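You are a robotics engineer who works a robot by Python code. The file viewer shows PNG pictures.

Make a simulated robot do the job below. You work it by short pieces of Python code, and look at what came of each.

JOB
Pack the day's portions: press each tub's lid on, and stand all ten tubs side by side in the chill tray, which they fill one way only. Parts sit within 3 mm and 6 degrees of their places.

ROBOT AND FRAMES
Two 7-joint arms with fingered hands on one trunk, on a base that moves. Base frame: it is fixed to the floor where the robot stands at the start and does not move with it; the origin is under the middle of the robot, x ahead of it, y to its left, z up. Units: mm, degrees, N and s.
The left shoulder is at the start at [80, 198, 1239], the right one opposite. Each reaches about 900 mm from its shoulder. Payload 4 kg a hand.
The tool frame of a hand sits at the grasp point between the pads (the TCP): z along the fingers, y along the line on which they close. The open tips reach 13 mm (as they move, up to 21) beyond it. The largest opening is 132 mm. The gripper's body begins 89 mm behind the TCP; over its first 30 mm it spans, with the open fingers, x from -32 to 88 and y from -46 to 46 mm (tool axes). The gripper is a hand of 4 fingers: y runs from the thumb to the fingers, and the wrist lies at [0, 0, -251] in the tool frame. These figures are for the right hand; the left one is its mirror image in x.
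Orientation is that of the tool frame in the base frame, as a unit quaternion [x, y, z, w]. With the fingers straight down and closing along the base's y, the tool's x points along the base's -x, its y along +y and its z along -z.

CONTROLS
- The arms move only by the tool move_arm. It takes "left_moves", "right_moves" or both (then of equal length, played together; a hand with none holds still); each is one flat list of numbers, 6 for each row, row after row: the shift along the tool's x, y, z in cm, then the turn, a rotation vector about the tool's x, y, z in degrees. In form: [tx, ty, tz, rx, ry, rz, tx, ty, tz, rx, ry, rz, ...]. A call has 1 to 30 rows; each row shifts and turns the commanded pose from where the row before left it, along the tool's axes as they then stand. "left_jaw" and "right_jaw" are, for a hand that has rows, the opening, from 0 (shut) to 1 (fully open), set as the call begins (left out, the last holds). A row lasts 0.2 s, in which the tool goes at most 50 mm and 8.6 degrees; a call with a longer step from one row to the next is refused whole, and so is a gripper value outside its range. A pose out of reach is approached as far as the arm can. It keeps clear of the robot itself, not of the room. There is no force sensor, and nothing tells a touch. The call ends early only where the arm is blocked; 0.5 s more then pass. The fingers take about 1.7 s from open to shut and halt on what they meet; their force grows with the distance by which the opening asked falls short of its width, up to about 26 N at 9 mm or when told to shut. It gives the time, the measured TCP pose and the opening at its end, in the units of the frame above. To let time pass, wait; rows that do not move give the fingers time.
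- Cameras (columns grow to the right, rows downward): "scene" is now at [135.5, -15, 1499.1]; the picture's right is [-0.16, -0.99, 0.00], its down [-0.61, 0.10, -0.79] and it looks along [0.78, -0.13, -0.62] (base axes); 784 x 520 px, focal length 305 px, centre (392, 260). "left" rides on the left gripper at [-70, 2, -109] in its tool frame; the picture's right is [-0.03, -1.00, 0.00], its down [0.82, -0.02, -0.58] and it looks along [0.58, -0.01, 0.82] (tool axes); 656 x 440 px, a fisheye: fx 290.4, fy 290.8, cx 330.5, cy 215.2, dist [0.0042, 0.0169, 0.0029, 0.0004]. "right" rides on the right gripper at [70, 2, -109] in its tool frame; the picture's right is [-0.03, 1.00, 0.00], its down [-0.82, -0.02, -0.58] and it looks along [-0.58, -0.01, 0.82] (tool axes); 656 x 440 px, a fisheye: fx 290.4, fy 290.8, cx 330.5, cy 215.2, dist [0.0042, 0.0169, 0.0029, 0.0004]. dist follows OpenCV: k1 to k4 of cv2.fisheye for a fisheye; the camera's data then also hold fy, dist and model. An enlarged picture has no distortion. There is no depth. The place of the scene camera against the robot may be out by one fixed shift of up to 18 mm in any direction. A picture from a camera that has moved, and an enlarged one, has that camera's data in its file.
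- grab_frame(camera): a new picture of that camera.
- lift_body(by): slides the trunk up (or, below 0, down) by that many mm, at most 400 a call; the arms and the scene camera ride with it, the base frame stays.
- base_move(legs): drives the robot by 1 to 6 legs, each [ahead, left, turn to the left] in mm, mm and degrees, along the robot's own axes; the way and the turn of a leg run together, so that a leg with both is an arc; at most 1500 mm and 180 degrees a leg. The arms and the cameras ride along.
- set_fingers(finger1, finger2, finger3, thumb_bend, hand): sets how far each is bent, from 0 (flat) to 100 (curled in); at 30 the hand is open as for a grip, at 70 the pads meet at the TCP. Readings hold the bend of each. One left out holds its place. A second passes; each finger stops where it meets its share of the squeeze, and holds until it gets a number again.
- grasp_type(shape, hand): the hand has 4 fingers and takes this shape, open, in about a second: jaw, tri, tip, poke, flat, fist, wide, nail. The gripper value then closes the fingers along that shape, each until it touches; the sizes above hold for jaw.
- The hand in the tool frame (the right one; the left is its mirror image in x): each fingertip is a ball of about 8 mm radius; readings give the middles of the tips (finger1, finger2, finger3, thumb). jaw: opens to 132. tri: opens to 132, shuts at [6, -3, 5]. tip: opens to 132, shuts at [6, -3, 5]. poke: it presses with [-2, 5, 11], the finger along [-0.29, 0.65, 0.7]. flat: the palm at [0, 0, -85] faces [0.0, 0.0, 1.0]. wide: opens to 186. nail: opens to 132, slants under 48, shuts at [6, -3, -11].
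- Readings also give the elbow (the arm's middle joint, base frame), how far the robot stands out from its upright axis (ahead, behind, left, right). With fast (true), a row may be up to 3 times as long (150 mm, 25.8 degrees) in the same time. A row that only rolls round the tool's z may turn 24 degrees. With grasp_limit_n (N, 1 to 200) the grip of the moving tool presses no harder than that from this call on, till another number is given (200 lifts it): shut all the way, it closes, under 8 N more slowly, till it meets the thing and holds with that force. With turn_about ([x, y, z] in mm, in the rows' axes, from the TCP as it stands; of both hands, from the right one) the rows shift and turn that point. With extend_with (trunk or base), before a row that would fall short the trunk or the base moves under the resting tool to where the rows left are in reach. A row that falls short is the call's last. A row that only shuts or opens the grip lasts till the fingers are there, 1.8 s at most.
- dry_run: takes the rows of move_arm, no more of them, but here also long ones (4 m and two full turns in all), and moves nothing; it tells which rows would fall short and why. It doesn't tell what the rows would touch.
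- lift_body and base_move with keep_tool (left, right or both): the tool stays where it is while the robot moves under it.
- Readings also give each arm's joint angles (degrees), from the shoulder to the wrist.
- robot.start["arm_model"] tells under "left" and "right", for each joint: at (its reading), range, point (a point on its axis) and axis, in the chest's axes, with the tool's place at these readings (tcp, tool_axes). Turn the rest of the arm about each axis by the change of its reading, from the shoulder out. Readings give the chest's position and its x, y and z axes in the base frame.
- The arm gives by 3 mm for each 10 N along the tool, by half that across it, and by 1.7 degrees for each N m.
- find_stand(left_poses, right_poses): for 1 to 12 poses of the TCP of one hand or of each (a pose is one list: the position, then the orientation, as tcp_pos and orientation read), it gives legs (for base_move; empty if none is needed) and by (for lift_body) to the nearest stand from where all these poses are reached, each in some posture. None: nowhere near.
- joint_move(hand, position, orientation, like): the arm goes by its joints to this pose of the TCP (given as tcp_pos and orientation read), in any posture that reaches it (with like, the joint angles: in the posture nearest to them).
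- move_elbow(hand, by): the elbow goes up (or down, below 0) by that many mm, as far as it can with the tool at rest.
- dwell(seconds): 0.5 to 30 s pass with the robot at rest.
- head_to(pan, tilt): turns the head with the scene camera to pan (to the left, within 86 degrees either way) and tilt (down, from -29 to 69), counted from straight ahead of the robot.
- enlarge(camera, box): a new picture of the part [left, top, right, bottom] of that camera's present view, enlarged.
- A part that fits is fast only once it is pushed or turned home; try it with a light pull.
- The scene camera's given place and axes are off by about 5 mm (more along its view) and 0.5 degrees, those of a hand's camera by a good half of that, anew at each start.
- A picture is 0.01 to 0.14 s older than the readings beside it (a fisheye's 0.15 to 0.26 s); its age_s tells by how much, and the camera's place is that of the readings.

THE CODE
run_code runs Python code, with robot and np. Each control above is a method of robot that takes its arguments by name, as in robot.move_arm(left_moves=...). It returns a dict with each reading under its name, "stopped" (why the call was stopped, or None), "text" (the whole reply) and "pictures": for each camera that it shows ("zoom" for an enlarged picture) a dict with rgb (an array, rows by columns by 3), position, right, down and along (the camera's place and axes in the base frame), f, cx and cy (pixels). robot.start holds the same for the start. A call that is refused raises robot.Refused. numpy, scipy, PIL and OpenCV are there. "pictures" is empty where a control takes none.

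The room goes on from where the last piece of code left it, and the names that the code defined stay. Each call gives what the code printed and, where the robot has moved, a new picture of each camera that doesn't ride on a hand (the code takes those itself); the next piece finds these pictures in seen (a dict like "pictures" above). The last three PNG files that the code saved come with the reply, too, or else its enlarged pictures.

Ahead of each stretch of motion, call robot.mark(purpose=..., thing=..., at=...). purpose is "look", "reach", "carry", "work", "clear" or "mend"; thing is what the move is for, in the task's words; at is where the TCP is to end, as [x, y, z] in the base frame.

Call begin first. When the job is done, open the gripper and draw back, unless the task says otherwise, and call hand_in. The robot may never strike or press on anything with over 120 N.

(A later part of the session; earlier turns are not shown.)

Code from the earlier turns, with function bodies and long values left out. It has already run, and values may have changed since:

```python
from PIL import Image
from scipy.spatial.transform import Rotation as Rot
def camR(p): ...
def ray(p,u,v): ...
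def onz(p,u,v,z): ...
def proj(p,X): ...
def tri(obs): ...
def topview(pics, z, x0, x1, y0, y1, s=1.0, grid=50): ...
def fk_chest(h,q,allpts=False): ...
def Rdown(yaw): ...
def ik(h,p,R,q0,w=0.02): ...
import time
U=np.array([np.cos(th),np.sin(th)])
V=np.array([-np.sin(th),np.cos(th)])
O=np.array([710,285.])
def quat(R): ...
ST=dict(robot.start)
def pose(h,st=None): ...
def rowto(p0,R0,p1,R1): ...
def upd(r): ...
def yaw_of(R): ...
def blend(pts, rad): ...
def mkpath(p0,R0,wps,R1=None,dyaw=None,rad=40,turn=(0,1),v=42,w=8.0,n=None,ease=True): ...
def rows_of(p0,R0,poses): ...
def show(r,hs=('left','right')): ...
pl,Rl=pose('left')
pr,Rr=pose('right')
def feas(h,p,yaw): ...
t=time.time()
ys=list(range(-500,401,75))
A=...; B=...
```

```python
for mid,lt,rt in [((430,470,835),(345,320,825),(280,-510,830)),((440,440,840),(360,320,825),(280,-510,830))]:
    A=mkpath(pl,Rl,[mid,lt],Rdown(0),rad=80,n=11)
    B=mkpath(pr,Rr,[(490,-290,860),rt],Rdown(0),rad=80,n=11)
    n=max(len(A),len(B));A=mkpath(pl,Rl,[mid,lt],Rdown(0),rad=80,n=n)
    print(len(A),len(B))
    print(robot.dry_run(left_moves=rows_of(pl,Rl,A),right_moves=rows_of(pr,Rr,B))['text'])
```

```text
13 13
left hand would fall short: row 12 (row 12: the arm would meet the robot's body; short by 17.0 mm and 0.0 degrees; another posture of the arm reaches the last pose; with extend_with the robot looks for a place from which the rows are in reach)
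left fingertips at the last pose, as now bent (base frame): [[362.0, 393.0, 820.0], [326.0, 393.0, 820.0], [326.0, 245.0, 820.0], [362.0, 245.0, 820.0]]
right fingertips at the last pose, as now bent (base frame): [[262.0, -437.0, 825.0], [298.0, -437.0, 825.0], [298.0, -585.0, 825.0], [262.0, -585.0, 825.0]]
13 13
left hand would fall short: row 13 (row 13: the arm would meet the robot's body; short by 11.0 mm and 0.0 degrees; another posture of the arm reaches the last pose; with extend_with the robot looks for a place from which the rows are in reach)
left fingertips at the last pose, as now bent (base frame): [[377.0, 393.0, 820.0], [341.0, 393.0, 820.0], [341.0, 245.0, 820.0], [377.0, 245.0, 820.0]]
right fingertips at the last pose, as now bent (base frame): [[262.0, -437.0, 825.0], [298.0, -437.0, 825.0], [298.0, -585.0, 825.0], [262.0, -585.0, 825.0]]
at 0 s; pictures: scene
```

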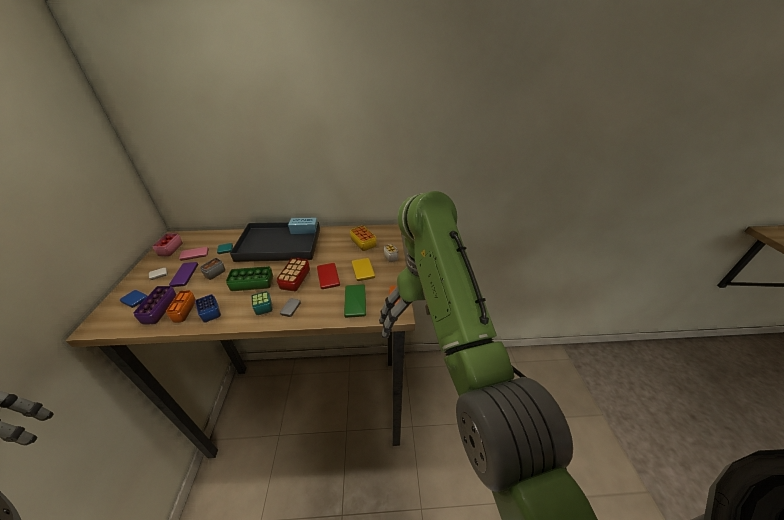

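```python
mid,lt,rt=(440,440,840),(385,315,825),(280,-510,830)
B=mkpath(pr,Rr,[(490,-290,860),rt],Rdown(0),rad=80)
A=mkpath(pl,Rl,[mid,lt],Rdown(0),rad=80,n=len(B))
t=robot.dry_run(left_moves=rows_of(pl,Rl,A),right_moves=rows_of(pr,Rr,B))['text'];print(t)
stand=O-230*U; print(stand)
if 'fall short' not in t:
    robot.mark(purpose='reach',thing='tubs and lids on the table',at=list(lt))
    r=upd(robot.move_arm(left_moves=rows_of(pl,Rl,A),right_moves=rows_of(pr,Rr,B),left_jaw=0.65,right_jaw=0.65));show(r)
    print(r['text'])
```

```text
every row is in reach
left fingertips at the last pose, as now bent (base frame): [[401.0, 388.0, 820.0], [365.0, 388.0, 820.0], [365.0, 240.0, 820.0], [401.0, 240.0, 820.0]]
right fingertips at the last pose, as now bent (base frame): [[262.0, -437.0, 825.0], [298.0, -437.0, 825.0], [298.0, -585.0, 825.0], [262.0, -585.0, 825.0]]
[481.218 308.642]
t 3.4 stopped stopped in row 13 (left hand): the arm was blocked (arm near the robot's body); the commanded pose is now the measured one
  left [399.5 345.2 828.7] yaw -0.00 zax [ 0.     0.006 -1.   ] w 83.9 q [24.7, -38.4, 89.7, 58.9, 55.2, -142.1, 120.7]
  right [ 314.9 -472.2  835.2] yaw 0.00 zax [ 0.002  0.006 -1.   ] w 84.1 q [50.2, -37.3, 95.8, 49.3, 127.9, 138.0, -12.6]
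  base [-0.0, -1.5, -0.0] chest [2.2, 0.0, 1217.5]
time_s: 3.4
left_tcp_pos: [399.5, 345.2, 828.7]
left_orientation: [0.0, 1.0, 0.003, 0.0]
left_gripper_width: 83.9
left_shape: jaw
left_bend: [44.0, 44.0, 44.0, 45.0]
left_fingertips: [[-17.6, 51.3, 5.5], [18.6, 51.3, 4.3], [16.8, -51.0, 4.6], [-18.0, -51.3, 4.5]]
left_joint angles: [24.7, -38.4, 89.7, 58.9, 55.2, -142.1, 120.7]
left_elbow: [124.7, 216.9, 1012.2]
right_tcp_pos: [314.9, -472.2, 835.2]
right_orientation: [0.0, 1.0, 0.003, 0.001]
right_gripper_width: 84.1
right_shape: jaw
right_bend: [44.0, 44.0, 44.0, 45.0]
right_fingertips: [[18.7, 49.9, 5.6], [-18.2, 49.9, 6.4], [-18.1, -50.3, 6.0], [18.0, -51.4, 4.7]]
right_joint angles: [50.2, -37.3, 95.8, 49.3, 127.9, 138.0, -12.6]
right_elbow: [117.8, -242.8, 1030.3]
left joints allow a turn about the tool's z of: [310.0, -50.0]
right joints allow a turn about the tool's z of: [200.0, -160.0]
trunk travel left (down, up): [-628.0, 212.0]
robot x, y, heading: [-0.0, -1.5, -0.0]
stands out: [493.0, 275.0, 418.0, 548.0]
chest position: [2.2, 0.0, 1217.5]
chest axes: [[1.0, 0.0, -0.0022], [0.0, 1.0, -0.0009], [0.0022, 0.0009, 1.0]]
head pan, tilt: [-9.3, 38.0]
stopped in row 13 (left hand): the arm was blocked (arm near the robot's body); the commanded pose is now the measured one
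at 3 s; pictures: scene
```

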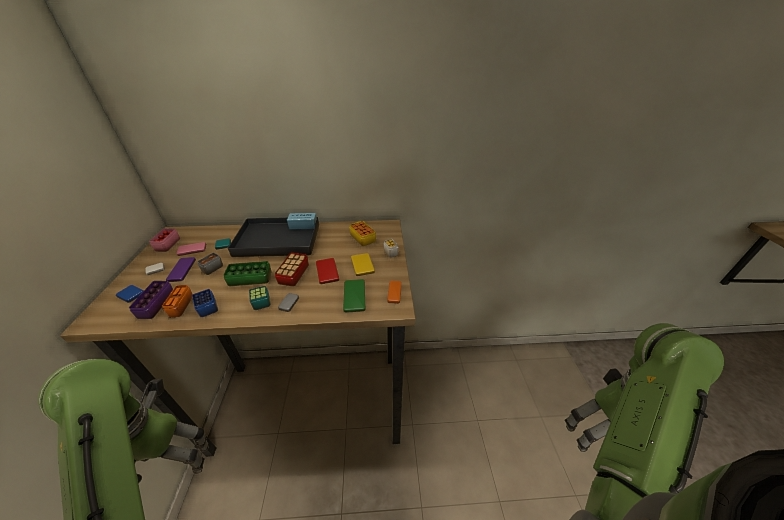

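```python
stand=O-230*U-25*V
d=stand-np.array([0,-1.5]);a=np.radians(2.95);leg=np.array([[np.cos(a),-np.sin(a)],[np.sin(a),np.cos(a)]])@d
robot.mark(purpose='reach',thing='table with the tubs and lids',at=[914,586,1008])
r=upd(robot.lift_body(by=180));show(r)
r=upd(robot.base_move(legs=[[float(leg[0]),float(leg[1]),-5.9]]));show(r);print(stand)
robot.mark(purpose='look',thing='tubs, lids and chill tray',at=list(ST['left_tcp_pos']))
r=upd(robot.head_to(pan=0,tilt=64));print(r['text'])
```

```text
t 6.1 stopped None
  left [ 399.6  345.1 1009.8] yaw 0.00 zax [ 0.002  0.006 -1.   ] w 83.9 q [24.7, -38.1, 89.8, 58.9, 55.8, -142.9, 121.3]
  right [ 314.3 -473.2 1014. ] yaw 0.00 zax [ 0.002  0.006 -1.   ] w 84.1 q [50.1, -37.3, 96.2, 48.9, 127.9, 138.0, -12.5]
  base [-0.0, -1.5, -0.0] chest [2.1, 0.0, 1395.1]
t 9.2 stopped None
  left [ 913.9  593.2 1008.4] yaw -5.85 zax [-0.002  0.004 -1.   ] w 83.9 q [24.9, -38.6, 90.0, 59.3, 56.0, -143.0, 121.3]
  right [ 749.6 -213.2 1012.8] yaw -5.62 zax [ 0.     0.002 -1.   ] w 84.1 q [50.3, -37.8, 96.5, 49.2, 127.9, 138.1, -12.8]
  base [482.5, 285.6, -5.7] chest [487.6, 290.0, 1395.2]
[478.649 283.775]
time_s: 10.5
left_tcp_pos: [912.2, 591.4, 1010.0]
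left_orientation: [0.049, 0.999, 0.004, 0.0]
left_gripper_width: 83.9
left_shape: jaw
left_bend: [44.0, 44.0, 44.0, 45.0]
left_fingertips: [[-17.6, 51.3, 5.5], [18.6, 51.3, 4.3], [16.8, -51.0, 4.6], [-18.0, -51.3, 4.5]]
left_joint angles: [24.7, -38.1, 89.8, 58.9, 55.9, -142.9, 121.3]
left_elbow: [627.6, 492.9, 1185.7]
right_tcp_pos: [747.2, -216.0, 1013.9]
right_orientation: [0.05, 0.999, 0.003, 0.002]
right_gripper_width: 84.1
right_shape: jaw
right_bend: [44.0, 44.0, 44.0, 45.0]
right_fingertips: [[18.7, 49.9, 5.6], [-18.2, 49.9, 6.4], [-18.1, -50.3, 6.0], [18.0, -51.4, 4.7]]
right_joint angles: [50.1, -37.3, 96.2, 48.9, 127.8, 138.1, -12.5]
right_elbow: [574.0, 34.4, 1205.3]
trunk travel left (down, up): [-806.0, 34.0]
robot x, y, heading: [479.1, 288.3, -5.6]
stands out: [493.0, 275.0, 418.0, 549.0]
chest position: [482.8, 286.1, 1395.5]
chest axes: [[0.995, -0.1001, -0.0014], [0.1001, 0.995, 0.0002], [0.0014, -0.0003, 1.0]]
head pan, tilt: [0.1, 64.0]
at 10 s; pictures: scene
```

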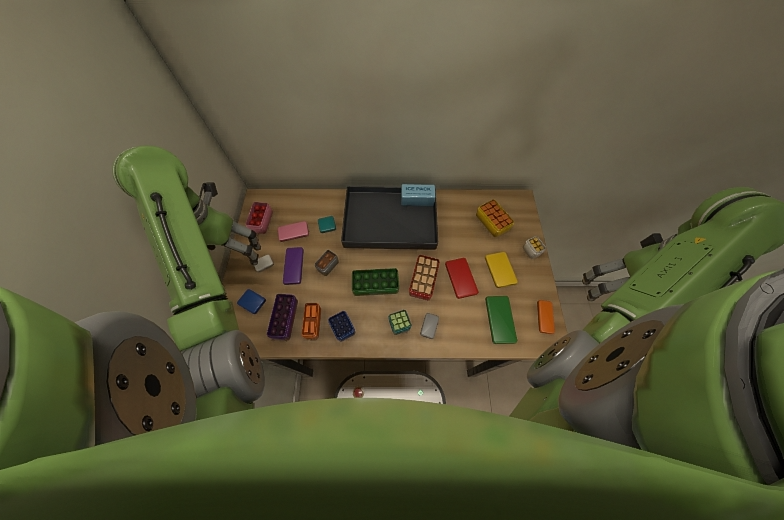

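```python
import pickle
def zoom(cam,box):
    r=robot.enlarge(camera=cam,box=[float(b) for b in box]);return r['pictures']['zoom']
def frame(cam):
    r=robot.grab_frame(camera=cam);return r['pictures'][cam]
S1=frame('scene');print({k:v for k,v in S1.items() if k!='rgb'})
r=robot.grab_frame(camera='left');print(r['text'])
L1=r['pictures']['left'];R1_=frame('right')
T1=[]
for y in (175,225,275):
    for x in (225,295,365,435):
        T1.append(zoom('scene',[x,y,x+130,y+86]))
print([(round(z['f']),z['cx'],z['cy'],z['position']) for z in T1])
Image.fromarray(topview([S1]+T1,850,640,1320,-260,780,1.5)).save('top.png')
Image.fromarray(L1['rgb']).save('left.png');Image.fromarray(R1_['rgb']).save('right.png')
```

```text
{'position': array([ 584.2,  276.6, 1616.5]), 'right': array([-0.099, -0.995, -0.   ]), 'down': array([-0.895,  0.089, -0.437]), 'along': array([ 0.435, -0.043, -0.899]), 'f': 305.1, 'cx': 392.0, 'cy': 260.0, 'age_s': 0.045}
taken
[(1840, 1007.1, 513.3, array([ 584.2,  276.6, 1616.5])), (1840, 585.0, 513.3, array([ 584.2,  276.6, 1616.5])), (1840, 162.8, 513.3, array([ 584.2,  276.6, 1616.5])), (1840, -259.3, 513.3, array([ 584.2,  276.6, 1616.5])), (1840, 1007.1, 211.8, array([ 584.2,  276.6, 1616.5])), (1840, 585.0, 211.8, array([ 584.2,  276.6, 1616.5])), (1840, 162.8, 211.8, array([ 584.2,  276.6, 1616.5])), (1840, -259.3, 211.8, array([ 584.2,  276.6, 1616.5])), (1840, 1007.1, -89.8, array([ 584.2,  276.6, 1616.5])), (1840, 585.0, -89.8, array([ 584.2,  276.6, 1616.5])), (1840, 162.8, -89.8, array([ 584.2,  276.6, 1616.5])), (1840, -259.3, -89.8, array([ 584.2,  276.6, 1616.5]))]
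at 10 s; pictures: top.png, left.png, right.png
```

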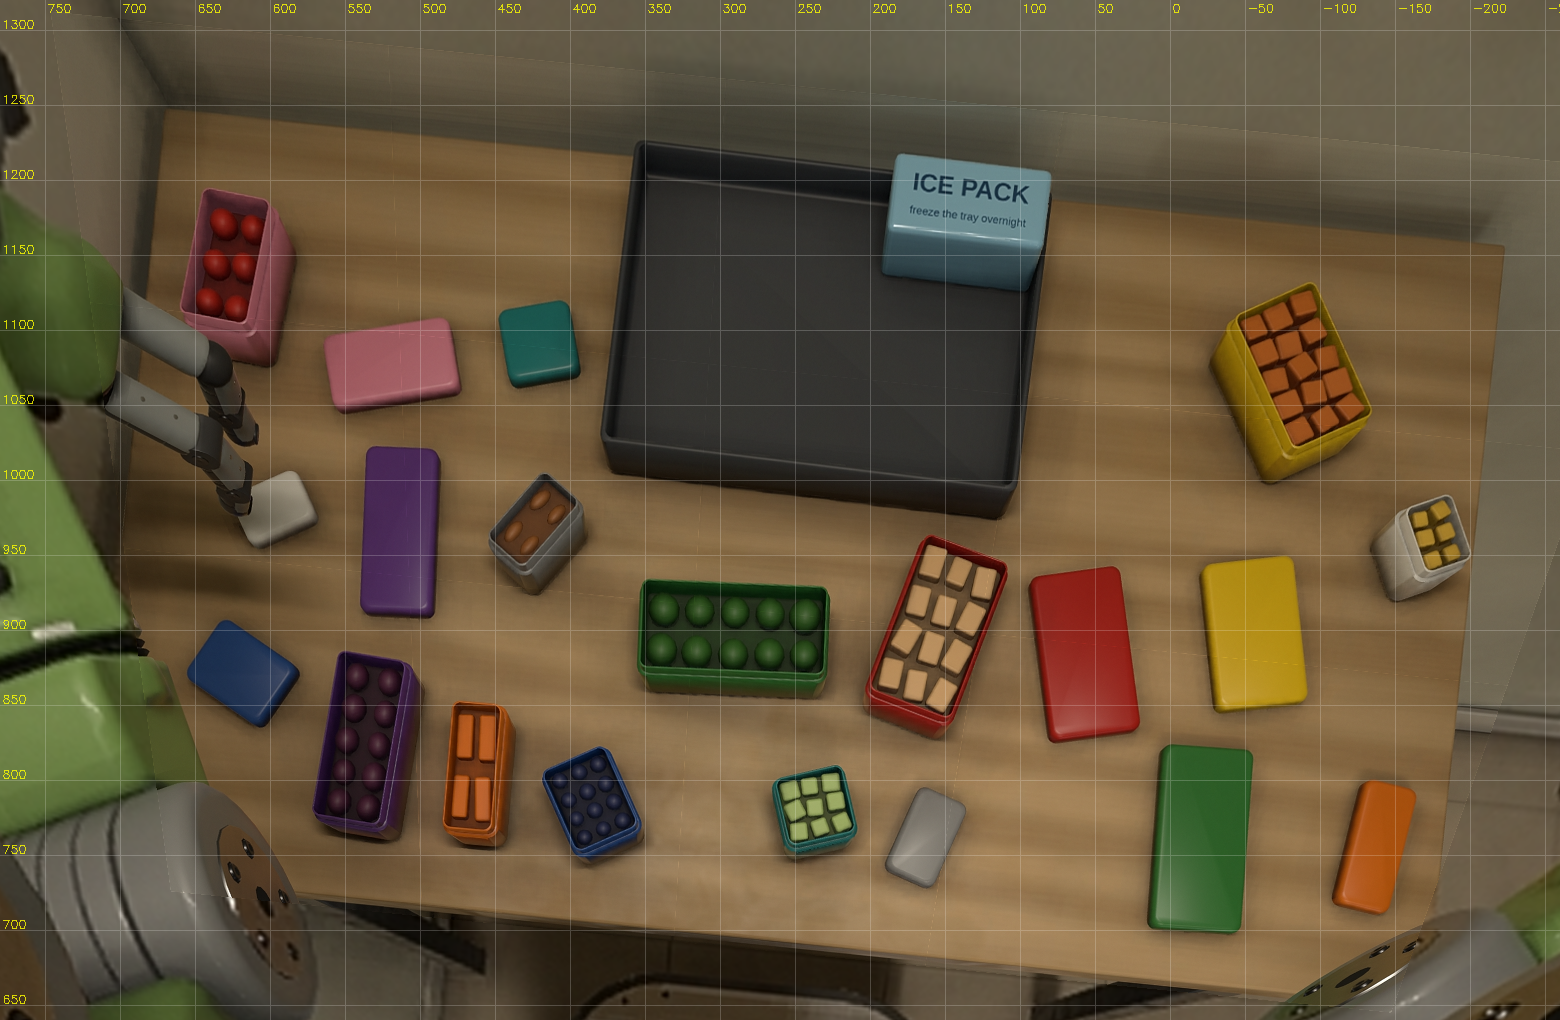

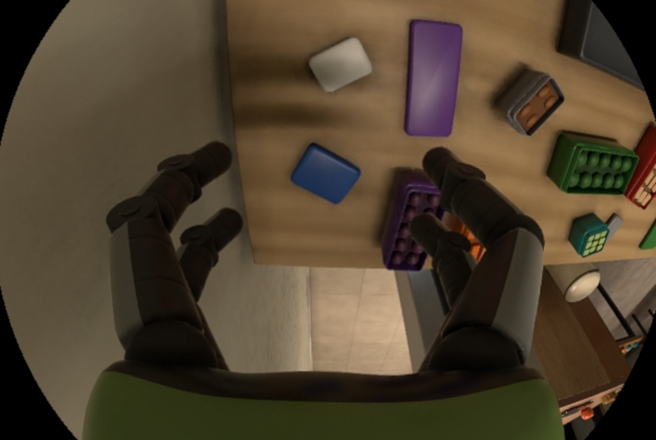

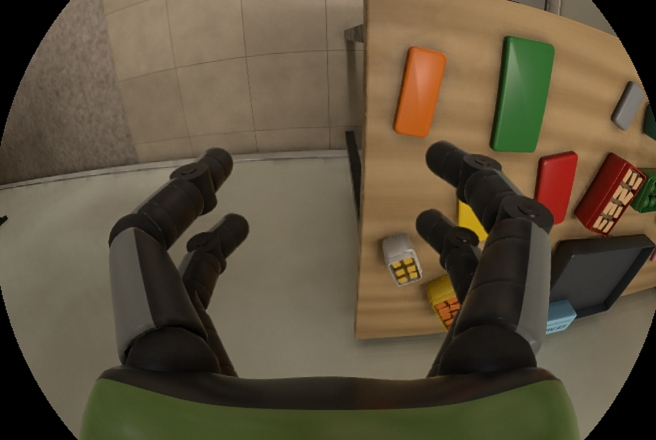

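```python
Image.fromarray(T1[8]['rgb']).save('a.png');Image.fromarray(T1[2]['rgb']).save('b.png')
z=zoom('left',[380,60,656,260]);Image.fromarray(z['rgb']).save('c.png');print({k:v for k,v in z.items() if k!='rgb'})
print({k:v for k,v in L1.items() if k!='rgb'});print({k:v for k,v in R1_.items() if k!='rgb'})
```

```text
{'position': array([ 981.3,  585.5, 1119.2]), 'right': array([-0.075, -0.997, -0.005]), 'down': array([-0.814,  0.058,  0.578]), 'along': array([-0.576,  0.048, -0.816]), 'f': 272.4, 'cx': 71.5, 'cy': 584.2, 'age_s': 0.215}
{'position': array([ 981.3,  585.5, 1119.2]), 'right': array([-0.075, -0.997, -0.005]), 'down': array([-0.814,  0.058,  0.578]), 'along': array([-0.576,  0.048, -0.816]), 'f': 290.4, 'cx': 330.5, 'cy': 215.2, 'fy': 290.8, 'dist': array([0.004, 0.017, 0.003, 0.   ]), 'model': 'fisheye', 'age_s': 0.215}
{'position': array([ 677.3, -208. , 1122.7]), 'right': array([0.123, 0.992, 0.005]), 'down': array([ 0.809, -0.103,  0.579]), 'along': array([ 0.575, -0.068, -0.816]), 'f': 290.4, 'cx': 330.5, 'cy': 215.2, 'fy': 290.8, 'dist': array([0.004, 0.017, 0.003, 0.   ]), 'model': 'fisheye', 'age_s': 0.166}
at 10 s; pictures: a.png, b.png, c.png
```

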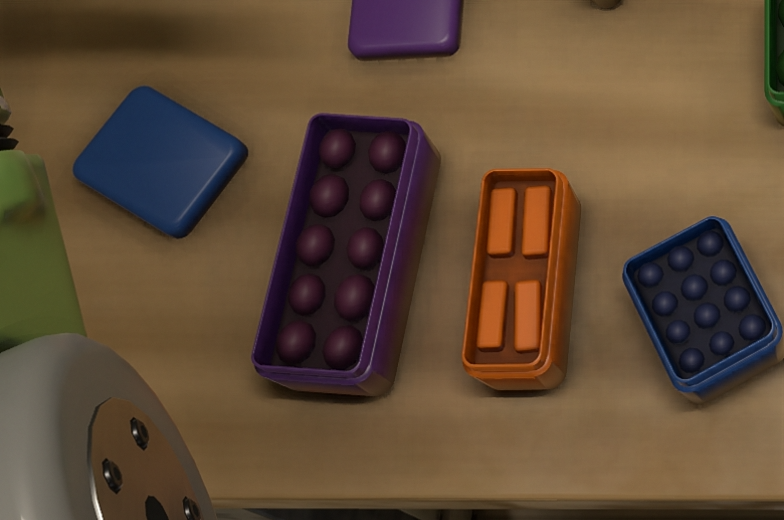

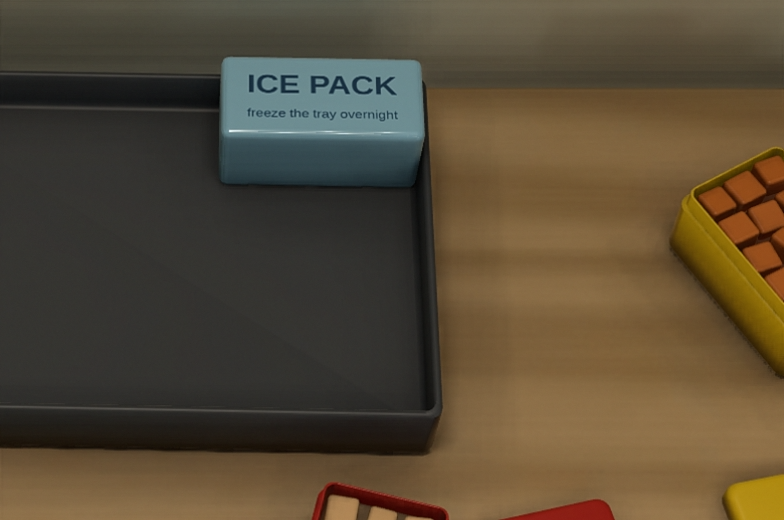

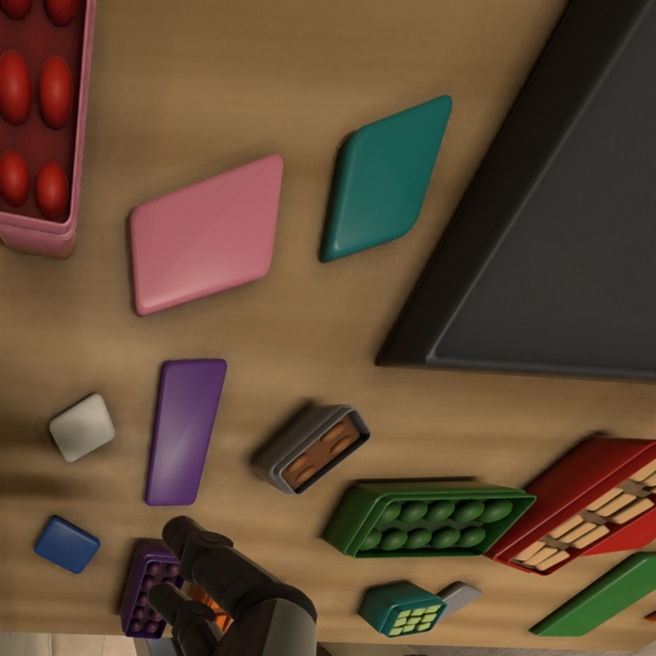

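```python
lib=r'''
import numpy as np, cv2
from scipy.spatial import ConvexHull
from scipy.ndimage import map_coordinates, gaussian_filter1d
from scipy.spatial.transform import Rotation as Rot
from scipy.optimize import least_squares
def rring(L,W,rc,z,n=5):
    rc=max(rc,0.05);a=np.linspace(0,np.pi/2,n);P=[]
    for k,(sx,sy) in enumerate([(1,1),(-1,1),(-1,-1),(1,-1)]):
        P.append(np.c_[sx*(L/2-rc)+rc*np.cos(a+k*np.pi/2),sy*(W/2-rc)+rc*np.sin(a+k*np.pi/2),np.full(n,z)])
    return np.vstack(P)
def rbox(L,W,rc,z0,z1,rt=0.,rb=0.,tp=0.):
    P=[]
    for a in np.radians([0,30,60,90]):
        d=rt*(1-np.cos(a));P.append(rring(L-2*d,W-2*d,rc-d,z1-rt+rt*np.sin(a)))
    for a in np.radians([0,45,90]):
        d=rb*(1-np.cos(a))+tp;P.append(rring(L-2*d,W-2*d,rc-d+tp,z0+rb-rb*np.sin(a)))
    return np.vstack(P)
def Rz(a):
    c,s=np.cos(np.radians(a)),np.sin(np.radians(a));return np.array([[c,-s,0],[s,c,0],[0,0,1.]])
def pproj(cam,X):
    o,R,f,cx,cy=cam;c=(X-o)@R;z=np.maximum(c[:,2],1e-3)
    return np.c_[cx+f*c[:,0]/z,cy+f*c[:,1]/z]
def labimg(rgb):
    return cv2.GaussianBlur(cv2.cvtColor(np.ascontiguousarray(rgb).astype(np.float32)/255,cv2.COLOR_RGB2Lab),(0,0),0.7)
def sil(cam,parts,step=5.):
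    """samples on the outline of a union of convex parts: (part, i, j, t), uv, normal"""
    UV=[pproj(cam,P) for P in parts];H=[ConvexHull(u) for u in UV];S=[];Q=[];N=[]
    for k,(u,h) in enumerate(zip(UV,H)):
        vs=h.vertices;carry=step/2
        for i,j in zip(vs,np.roll(vs,-1)):
            d=u[j]-u[i];l=np.hypot(*d)
            if l>5000 or l<1e-6: continue
            n=np.array([d[1],-d[0]])/l;s=carry
            while s<l:
                q=u[i]+d*s/l
                if not any((g.equations[:,:2]@q+g.equations[:,2]).max()<0.3 for m,g in enumerate(H) if m!=k):
                    S.append((k,i,j,s/l));Q.append(q);N.append(n)
                s+=step
            carry=s-l
    return np.array(S),np.array(Q),np.array(N)
def edge_search(lab,Q,N,rng,wl=0.5,sig=None):
    s=np.arange(-rng-2,rng+2.01,0.25);T=np.c_[-N[:,1],N[:,0]];pr=0
    for o in(-1.5,0,1.5):
        X=Q[:,None,:]+N[:,None,:]*s[None,:,None]+o*T[:,None,:]-0.5
        pr=pr+np.stack([map_coordinates(lab[...,c],[X[...,1],X[...,0]],order=1,mode='nearest') for c in range(3)],-1)/3
    g=gaussian_filter1d(pr,2.5,axis=1,order=1)*4
    m=np.sqrt((wl*g[...,0])**2+g[...,1]**2+g[...,2]**2)
    mw=m*np.exp(-0.5*(s/(sig or rng))**2)
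    pk=np.zeros_like(m,bool);pk[:,1:-1]=(m[:,1:-1]>=m[:,:-2])&(m[:,1:-1]>m[:,2:]);pk[:,abs(s)>rng]=False
    k=np.argmax(np.where(pk,mw,0),1);k=np.clip(k,1,len(s)-2);r=np.arange(len(k))
    a,b,c=m[r,k-1],m[r,k],m[r,k+1];off=s[k]+0.25*0.5*(a-c)/np.minimum(a-2*b+c,-1e-9)
    h,w=lab.shape[:2];ok=pk[r,k]&(Q[:,0]>rng+2)&(Q[:,0]<w-rng-2)&(Q[:,1]>rng+2)&(Q[:,1]<h-rng-2)
    return off,b,ok
'''
open('lib.py','w').write(lib);exec(lib)
def tv(c,r,z):
    X=np.array([1320-r/1.5,780-c/1.5,850.]);o=S1['position'];return (o+(X-o)*(z-o[2])/(850-o[2]))[:2]
def ang(c0,r0,c1,r1): return np.degrees(np.arctan2(-(c1-c0),-(r1-r0)))
cells=dict(green=(10,5),red=(9,5),purple=(9,4),yellow=(8,5),pink=(7,4),orange=(7,3),blue=(5,4),grey=(5,3),teal=(4,4),white=(4,3))
lid0=dict(pink=(392,365,ang(455,355,327,375)),teal=(539,343,ang(546,384,534,303)),white=(277,510,ang(308,498,247,523)),purple=(400,531,ang(397,615,403,449)),blue=(243,673,ang(282,700,205,646)),red=(1084,654,ang(1094,738,1075,571)),yellow=(1253,634,ang(1261,707,1246,560)),grey=(925,837,ang(908,880,943,795)),green=(1200,839,ang(1194,931,1207,747)),orange=(1374,847,ang(1358,911,1390,784)))
tub0=dict(pink=(226,256,ang(215,320,238,194)),grey=(535,522,ang(507,556,563,488)),purple=(363,738,ang(350,820,377,657)),orange=(475,767,ang(470,830,481,704)),blue=(591,798,ang(609,838,573,758)),green=(735,625,ang(826,630,643,622)),teal=(814,806,ang(821,841,808,772)),red=(938,630,ang(908,708,968,550)),yellow=(1303,365,ang(1335,431,1273,300)),white=(1437,533,ang(1448,563,1426,502)))
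OBJ={}
for k,(c,r_,a) in lid0.items(): OBJ[k+'L']=np.r_[tv(c,r_,857),a]
for k,(c,r_,a) in tub0.items(): OBJ[k+'T']=np.r_[tv(c,r_,895),a]
for k,v in OBJ.items():print(k,v)
# puzzle
def solve(NW,ND,blk,pcs):
    G=np.zeros((ND,NW),int);G[blk[0]:blk[1],blk[2]:blk[3]]=1;sols=[]
    def rec(rem,cur):
        e=np.argwhere(G==0)
        if len(e)==0: sols.append(list(cur));return
        i,j=e[0]
        for k in rem:
            for d,w in {pcs[k],pcs[k][::-1]}:
                if i+d<=ND and j+w<=NW and not G[i:i+d,j:j+w].any():
                    G[i:i+d,j:j+w]=1;cur.append((k,int(i),int(j),d,w));rec([x for x in rem if x!=k],cur);cur.pop();G[i:i+d,j:j+w]=0
    rec(list(pcs),[]);return sols
sols=solve(21,15,(0,4,13,21),cells);print(len(sols));print(sols[:5])
```

```text
pinkL [1072.169  516.456   98.881]
tealL [1086.702  419.351    8.427]
whiteL [976.385 592.423 112.286]
purpleL [962.513 511.171  -2.07 ]
blueL [868.711 614.882  54.958]
redL [881.262  59.336   6.491]
yellowL [894.474 -52.302   5.826]
greyL [760.376 164.368 -22.38 ]
greenL [759.055 -17.291  -4.041]
orangeL [ 753.77  -132.232  -14.142]
pinkT [1116.155  608.625  -10.345]
greyT [949.233 414.719 -39.472]
purpleT [813.687 522.654  -9.405]
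orangeT [795.489 452.371  -4.989]
blueT [776.035 379.577  24.228]
greenT [884.598 289.213  87.497]
tealT [771.015 239.639  10.67 ]
redT [881.46  161.825 -20.794]
yellowT [1047.755  -67.222   25.327]
whiteT [ 942.33  -151.311   19.832]
1
[[('green', 0, 0, 10, 5), ('yellow', 0, 5, 5, 8), ('teal', 4, 13, 4, 4), ('pink', 4, 17, 7, 4), ('blue', 5, 5, 5, 4), ('white', 5, 9, 3, 4), ('orange', 8, 9, 7, 3), ('grey', 8, 12, 3, 5), ('red', 10, 0, 5, 9), ('purple', 11, 12, 4, 9)]]
at 10 s; pictures: none, as the robot has not moved
```

```python
lib2=r'''
def parts_local(name,G):
    if name in('tray','ice'):
        if name=='tray': return [rbox(G['tD'],G['tW'],G['trc'],0,G['tH'],1.,1.)]
        return [rbox(G['iD'],G['iW'],G['irc'],2,G['iH'],G['irt'],1.)]
    a,b=cells[name[:-1]];L=a*G['p']-G['g'];W=b*G['p']-G['g']
    if name[-1]=='L': return [rbox(L,W,G['rc'],0,G['hl'],G['rt'],G['rbl'])]
    Lb,Wb=L-2*G['db'],W-2*G['db']
    if name[-1]=='T': return [rbox(Lb,Wb,G['rc'],0,G['hb'],G['rs'],G['rb'],G['tp']),rbox(L-2*G['dn'],W-2*G['dn'],G['rcn'],G['hb']-3,G['H'],0.3,0.)]
    if name[-1]=='C': return [rbox(Lb,Wb,G['rc'],0,G['hb'],G['rs'],G['rb'],G['tp']),rbox(L,W,G['rc'],G['HC']-G['hl'],G['HC'],G['rt'],G['rbl'])]
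def parts_world(name,ps,G):
    R=Rz(ps[2]);t=np.array([ps[0],ps[1],G['z0']+(ps[3] if len(ps)>3 else 0)])
    return [P@R.T+t for P in parts_local(name,G)]
def vcam(v,CAL):
    R0=v['R0'];d=CAL[v['cam']]
    return (v['position']+R0@d[:3],R0@Rot.from_rotvec(np.radians(d[3:])).as_matrix(),v['f'],v['cx'],v['cy'])
def mkview(p,cam):
    v=dict(p);v['cam']=cam;v['R0']=camR(p);v['position']=np.array(p['position'],float);v['lab']=labimg(p['rgb']);return v
def inside(cam,parts,Q,m=0):
    r=np.zeros(len(Q),bool)
    for P in parts:
        if ((P-cam[0])@cam[1])[:,2].min()<5: continue
        h=ConvexHull(pproj(cam,P));r|=(Q@h.equations[:,:2].T+h.equations[:,2]).max(1)<m
    return r
def collect(views,names,OBJ,G,CAL,rng_mm,step=5.,minstr=1.2):
    out=[];PW={n:parts_world(n,OBJ[n],G) for n in OBJ}
    for vi,v in enumerate(views):
        cam=vcam(v,CAL);h,w=v['rgb'].shape[:2]
        for n in names:
            if 'only' in v and n not in v['only']: continue
            c=np.vstack(PW[n]);cc=(c-cam[0])@cam[1]
            if cc[:,2].min()<15: continue
            u=pproj(cam,c)
            if u[:,0].max()<0 or u[:,0].min()>w or u[:,1].max()<0 or u[:,1].min()>h: continue
            sc=cam[2]/cc[:,2].mean()
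            S,Q,N=sil(cam,PW[n],max(step,sc*2.0))
            if len(S)==0: continue
            off,st,ok=edge_search(v['lab'],Q,N,max(2.,rng_mm*sc))
            ok&=st>minstr*min(1,2.3/sc)
            for m in PW:
                if m!=n and np.linalg.norm(OBJ[m][:2]-OBJ[n][:2])<260 and not (n=='ice' and m=='tray'): ok&=~inside(cam,PW[m],Q,1.5*sc) if (m[-1]!='L') else True
            for occ in v.get('occ',[]): ok&=~inside(cam,[occ],Q,1.0*sc)
            if ok.sum()>4: out.append(dict(vi=vi,n=n,S=S[ok],E=(Q+N*off[:,None])[ok],N=N[ok],sc=sc,off=off[ok]/sc))
    return out
def resid(obs,views,OBJ,G,CAL):
    PW={};cams={};res=[]
    for o in obs:
        n=o['n']
        if n not in PW: PW[n]=parts_world(n,OBJ[n],G)
        if o['vi'] not in cams: cams[o['vi']]=vcam(views[o['vi']],CAL)
        if 'I' not in o:
            st=np.r_[0,np.cumsum([len(P) for P in PW[n]])];k=o['S'][:,0].astype(int)
            o['I']=st[k]+o['S'][:,1].astype(int);o['J']=st[k]+o['S'][:,2].astype(int)
        A=np.vstack(PW[n]);u=pproj(cams[o['vi']],A);t=o['S'][:,3:4]
        q=u[o['I']]*(1-t)+u[o['J']]*t
        res.append(((o['E']-q)*o['N']).sum(1)/o['sc'])
    return res
def fit(views,names,OBJ,G,CAL,gkeys=(),cprior={},rngs=(4,2,1.2),fs=0.3,verbose=True,extra=None):
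    for rg in rngs:
        obs=collect(views,names,OBJ,G,CAL,rg)
        ck=list(cprior);x0=np.concatenate([OBJ[n] for n in names]+[[G[k] for k in gkeys]]+[CAL[c] for c in ck])
        def unpack(x):
            i=0;O2=dict(OBJ);G2=dict(G);C2=dict(CAL)
            for n in names: m=len(OBJ[n]);O2[n]=x[i:i+m];i+=m
            for k in gkeys: G2[k]=x[i];i+=1
            for c in ck: C2[c]=x[i:i+6];i+=6
            return O2,G2,C2
        def f(x):
            O2,G2,C2=unpack(x);r=np.concatenate(resid(obs,views,O2,G2,C2)) if obs else np.zeros(0)
            s=max(fs,rg/4);r=np.sign(r)*s*np.sqrt(np.log1p((r/s)**2))
            pr=[(C2[c]-cprior[c][0])/cprior[c][1] for c in ck]
            if extra: pr.append(extra(O2,G2,C2))
            return np.concatenate([r]+pr+[(x-x0)*0.01])
        s=least_squares(f,x0,method='lm',max_nfev=8*len(x0),diff_step=None,x_scale=1.0,xtol=1e-6,ftol=1e-4)
        O2,G2,C2=unpack(s.x);OBJ.update({n:np.array(O2[n]) for n in names});G.update(G2);CAL.update({c:np.array(C2[c]) for c in ck})
        r=np.concatenate(resid(obs,views,OBJ,G,CAL))
        if verbose: print('rng',rg,'n',len(r),'med',round(float(np.median(abs(r))),3),'in.5',round(float((abs(r)<.5).mean()),2))
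    return obs
def draw(v,OBJ,G,CAL,names=None,up=1):
    im=np.ascontiguousarray(v['rgb']).copy()
    if up!=1: im=cv2.resize(im,None,fx=up,fy=up,interpolation=cv2.INTER_CUBIC)
    cam=vcam(v,CAL)
    for n in (names or OBJ):
        P=parts_world(n,OBJ[n],G)
        if ((np.vstack(P)-cam[0])@cam[1])[:,2].min()<15: continue
        S,Q,N=sil(cam,P,5./up)
        for q in Q*up:
            if 0<=q[0]<im.shape[1] and 0<=q[1]<im.shape[0]: im[int(q[1]),int(q[0])]=(255,255,255)
    return im
'''
open('lib2.py','w').write(lib2);exec(lib2)
G=dict(z0=850.,p=12.5,g=2.,rc=6.,hl=11.,rt=3.,rbl=0.5,db=0.,hb=38.,rs=0.5,rb=2.,tp=0.,dn=1.8,rcn=4.5,H=46.,tD=195.,tW=270.,trc=6.,tH=35.,iD=48.,iW=98.,irc=4.,iH=55.,irt=3.)
OBJ['tray']=np.r_[1098,231,-5.8];OBJ['ice']=np.r_[1155,142,-5.8]
CAL={c:np.zeros(6) for c in('scene','left','right','scene0','right0')}
VS=[mkview(z,'scene') for z in T1]
t=time.time()
names=[n for n in OBJ if n not in('tray','ice')]
fit(VS,names,OBJ,G,CAL,gkeys=(),rngs=(4,));print(time.time()-t)
Image.fromarray(draw(VS[8],OBJ,G,CAL,up=2)).save('a.png');Image.fromarray(draw(VS[2],OBJ,G,CAL,up=2)).save('b.png')
```

```text
rng 4 n 4898 med 0.467 in.5 0.51
12.75879716873169
at 10 s; pictures: a.png, b.png
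```

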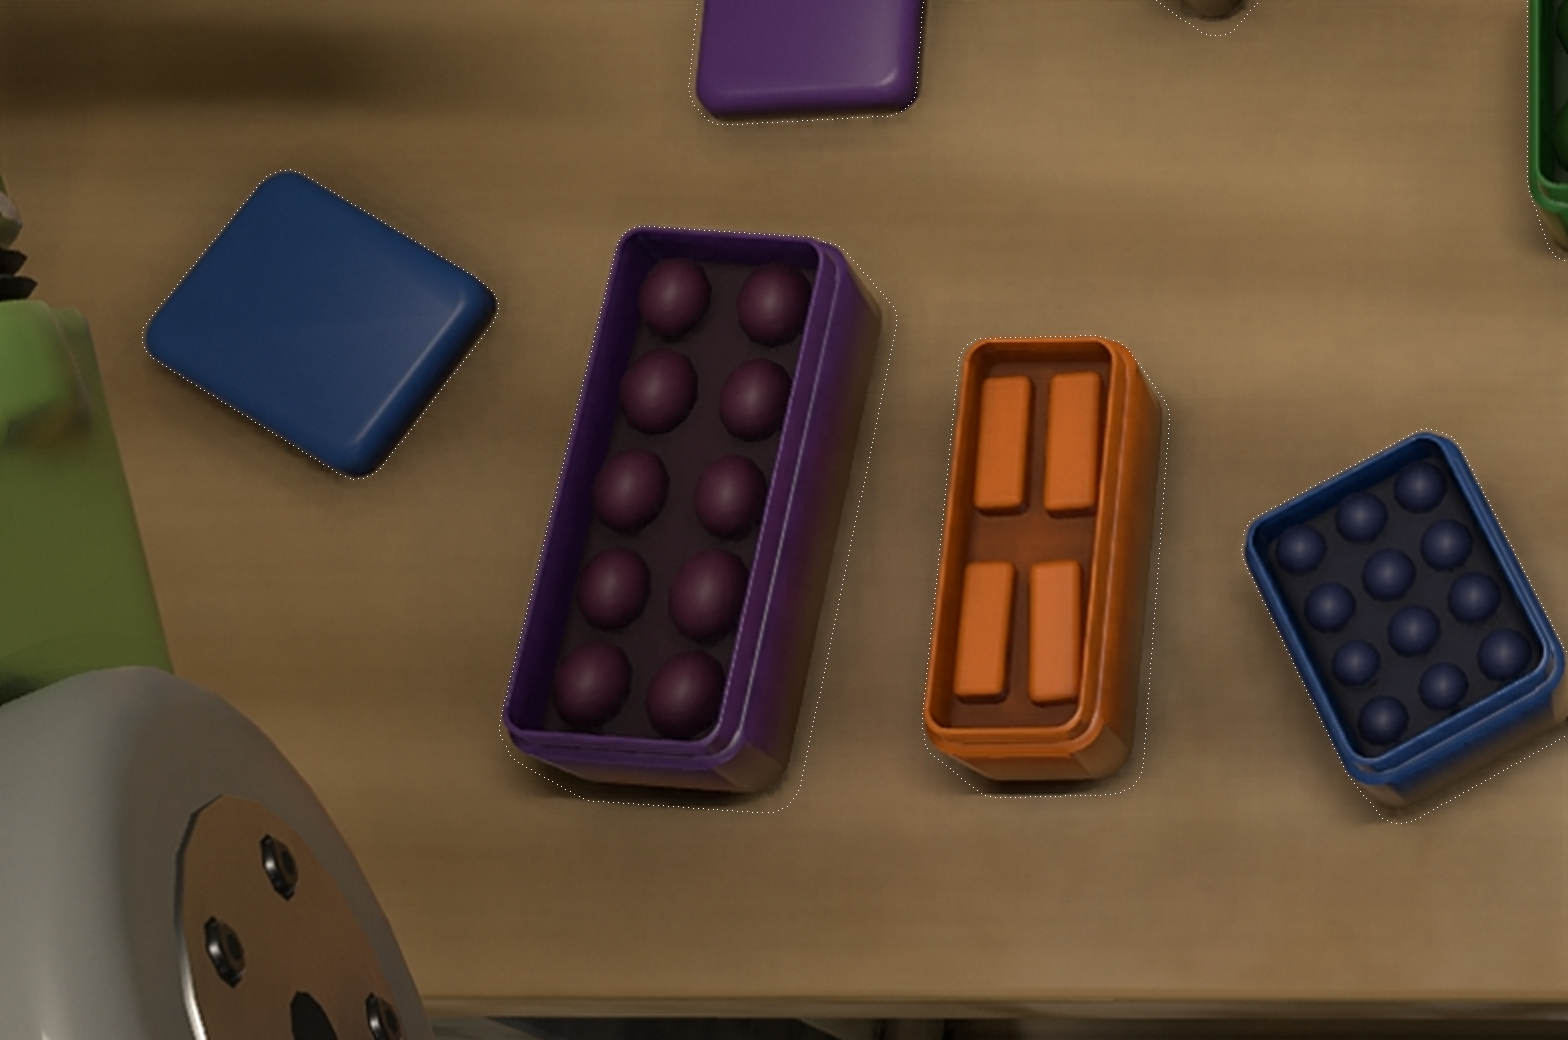

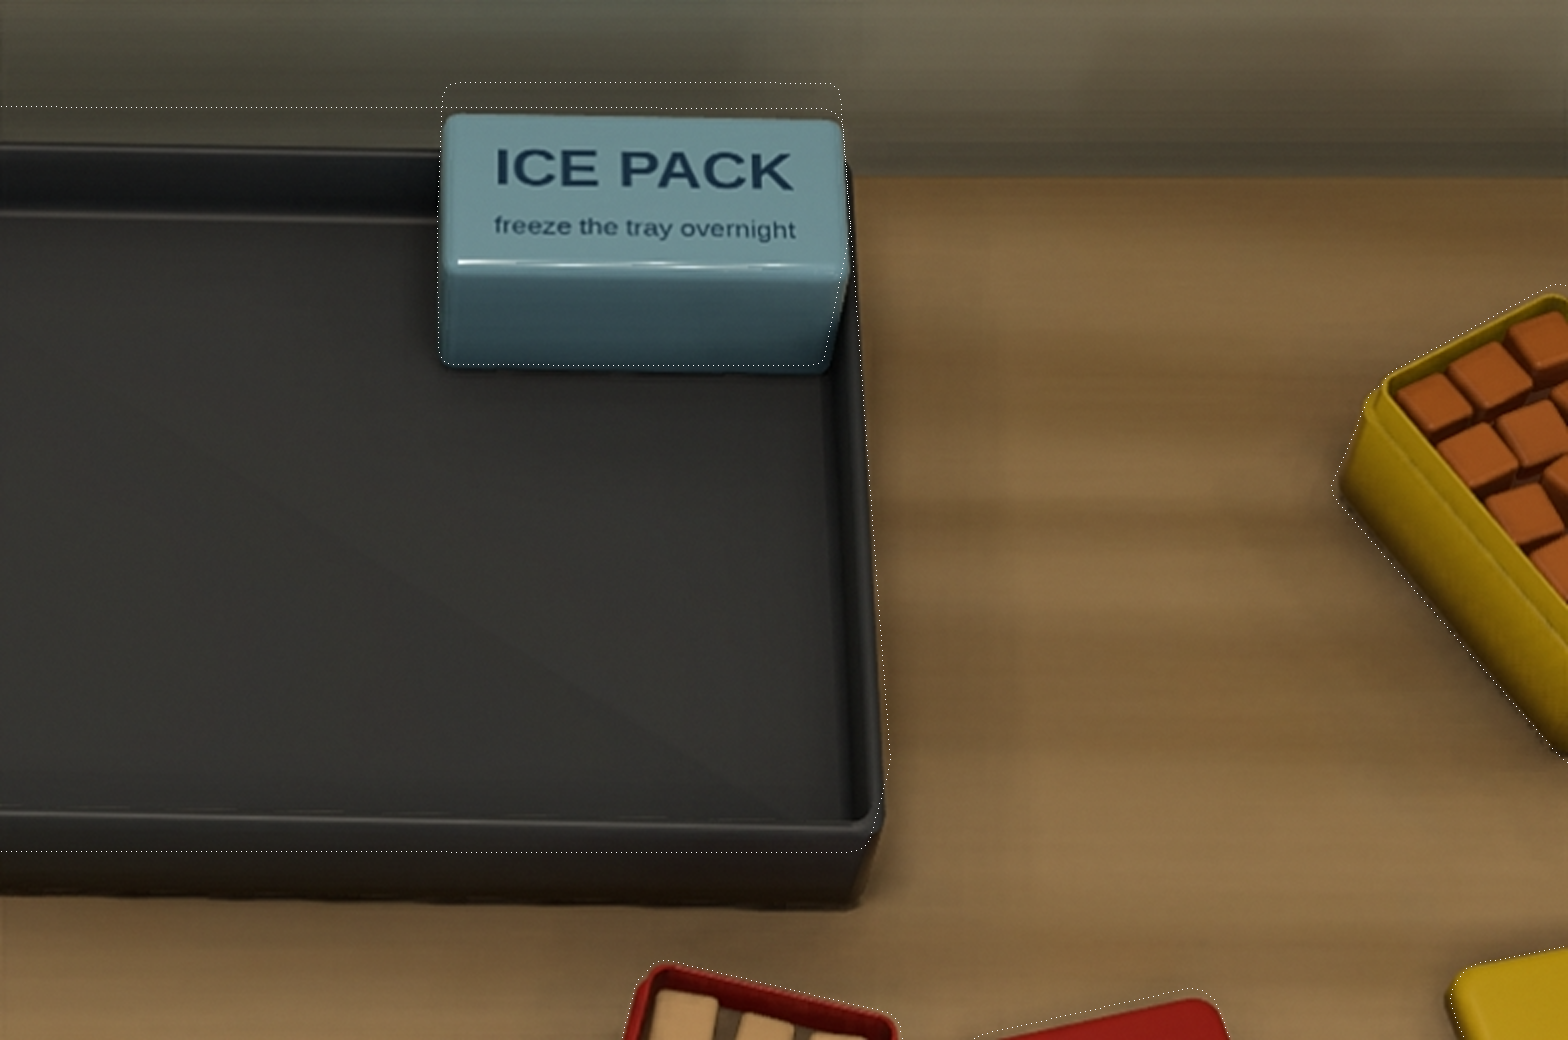

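```python
def shoot(cam,names=None,pts=None,margin=10,fr=None):
    fr=fr or frame(cam)
    if pts is None: pts=np.vstack([np.vstack(parts_world(n,OBJ[n],G)) for n in names])
    d=CAL[cam];R0=camR(fr);q=dict(fr);q['position']=fr['position']+R0@d[:3]
    Rr_=R0@Rot.from_rotvec(np.radians(d[3:])).as_matrix();q['right'],q['down'],q['along']=Rr_.T
    u=proj(q,pts);h,w=fr['rgb'].shape[:2]
    b=[max(0,u[:,0].min()-margin),max(0,u[:,1].min()-margin),min(w,u[:,0].max()+margin),min(h,u[:,1].max()+margin)]
    if b[2]-b[0]<10 or b[3]-b[1]<10: return None
    v=mkview(zoom(cam,np.round(b)),cam)
    if names: v['only']=list(names)
    return v
OBJ['tray'][:2]-=11*U
VL=[shoot('left',[n],fr=L1,margin=14) for n in('whiteL','blueL','purpleL','greyT','greenT','tealT')]
VR=[shoot('right',[n],fr=R1_,margin=14) for n in('orangeL','greenL','redL','greyL','redT','whiteT','tray')]
def sheet(vs,names=None,cols=4,size=400,ov=True):
    ims=[cv2.resize(draw(v,OBJ,G,CAL,names or v.get('only')) if ov else v['rgb'],(size,int(size*v['rgb'].shape[0]/v['rgb'].shape[1])),interpolation=cv2.INTER_AREA) for v in vs]
    H=max(i.shape[0] for i in ims);ims=[np.pad(i,((0,H-i.shape[0]),(0,0),(0,0))) for i in ims]
    while len(ims)%cols: ims.append(np.zeros_like(ims[0]))
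    return np.vstack([np.hstack(ims[i:i+cols]) for i in range(0,len(ims),cols)])
Image.fromarray(sheet(VL,cols=3,size=656)).save('a.png');Image.fromarray(sheet(VR,cols=4,size=500)).save('b.png')
print([round(v['f']) for v in VL+VR])
```

```text
[1531, 1773, 983, 839, 320, 1069, 1260, 837, 1306, 352, 667, 2107, 311]
at 10 s; pictures: a.png, b.png
```

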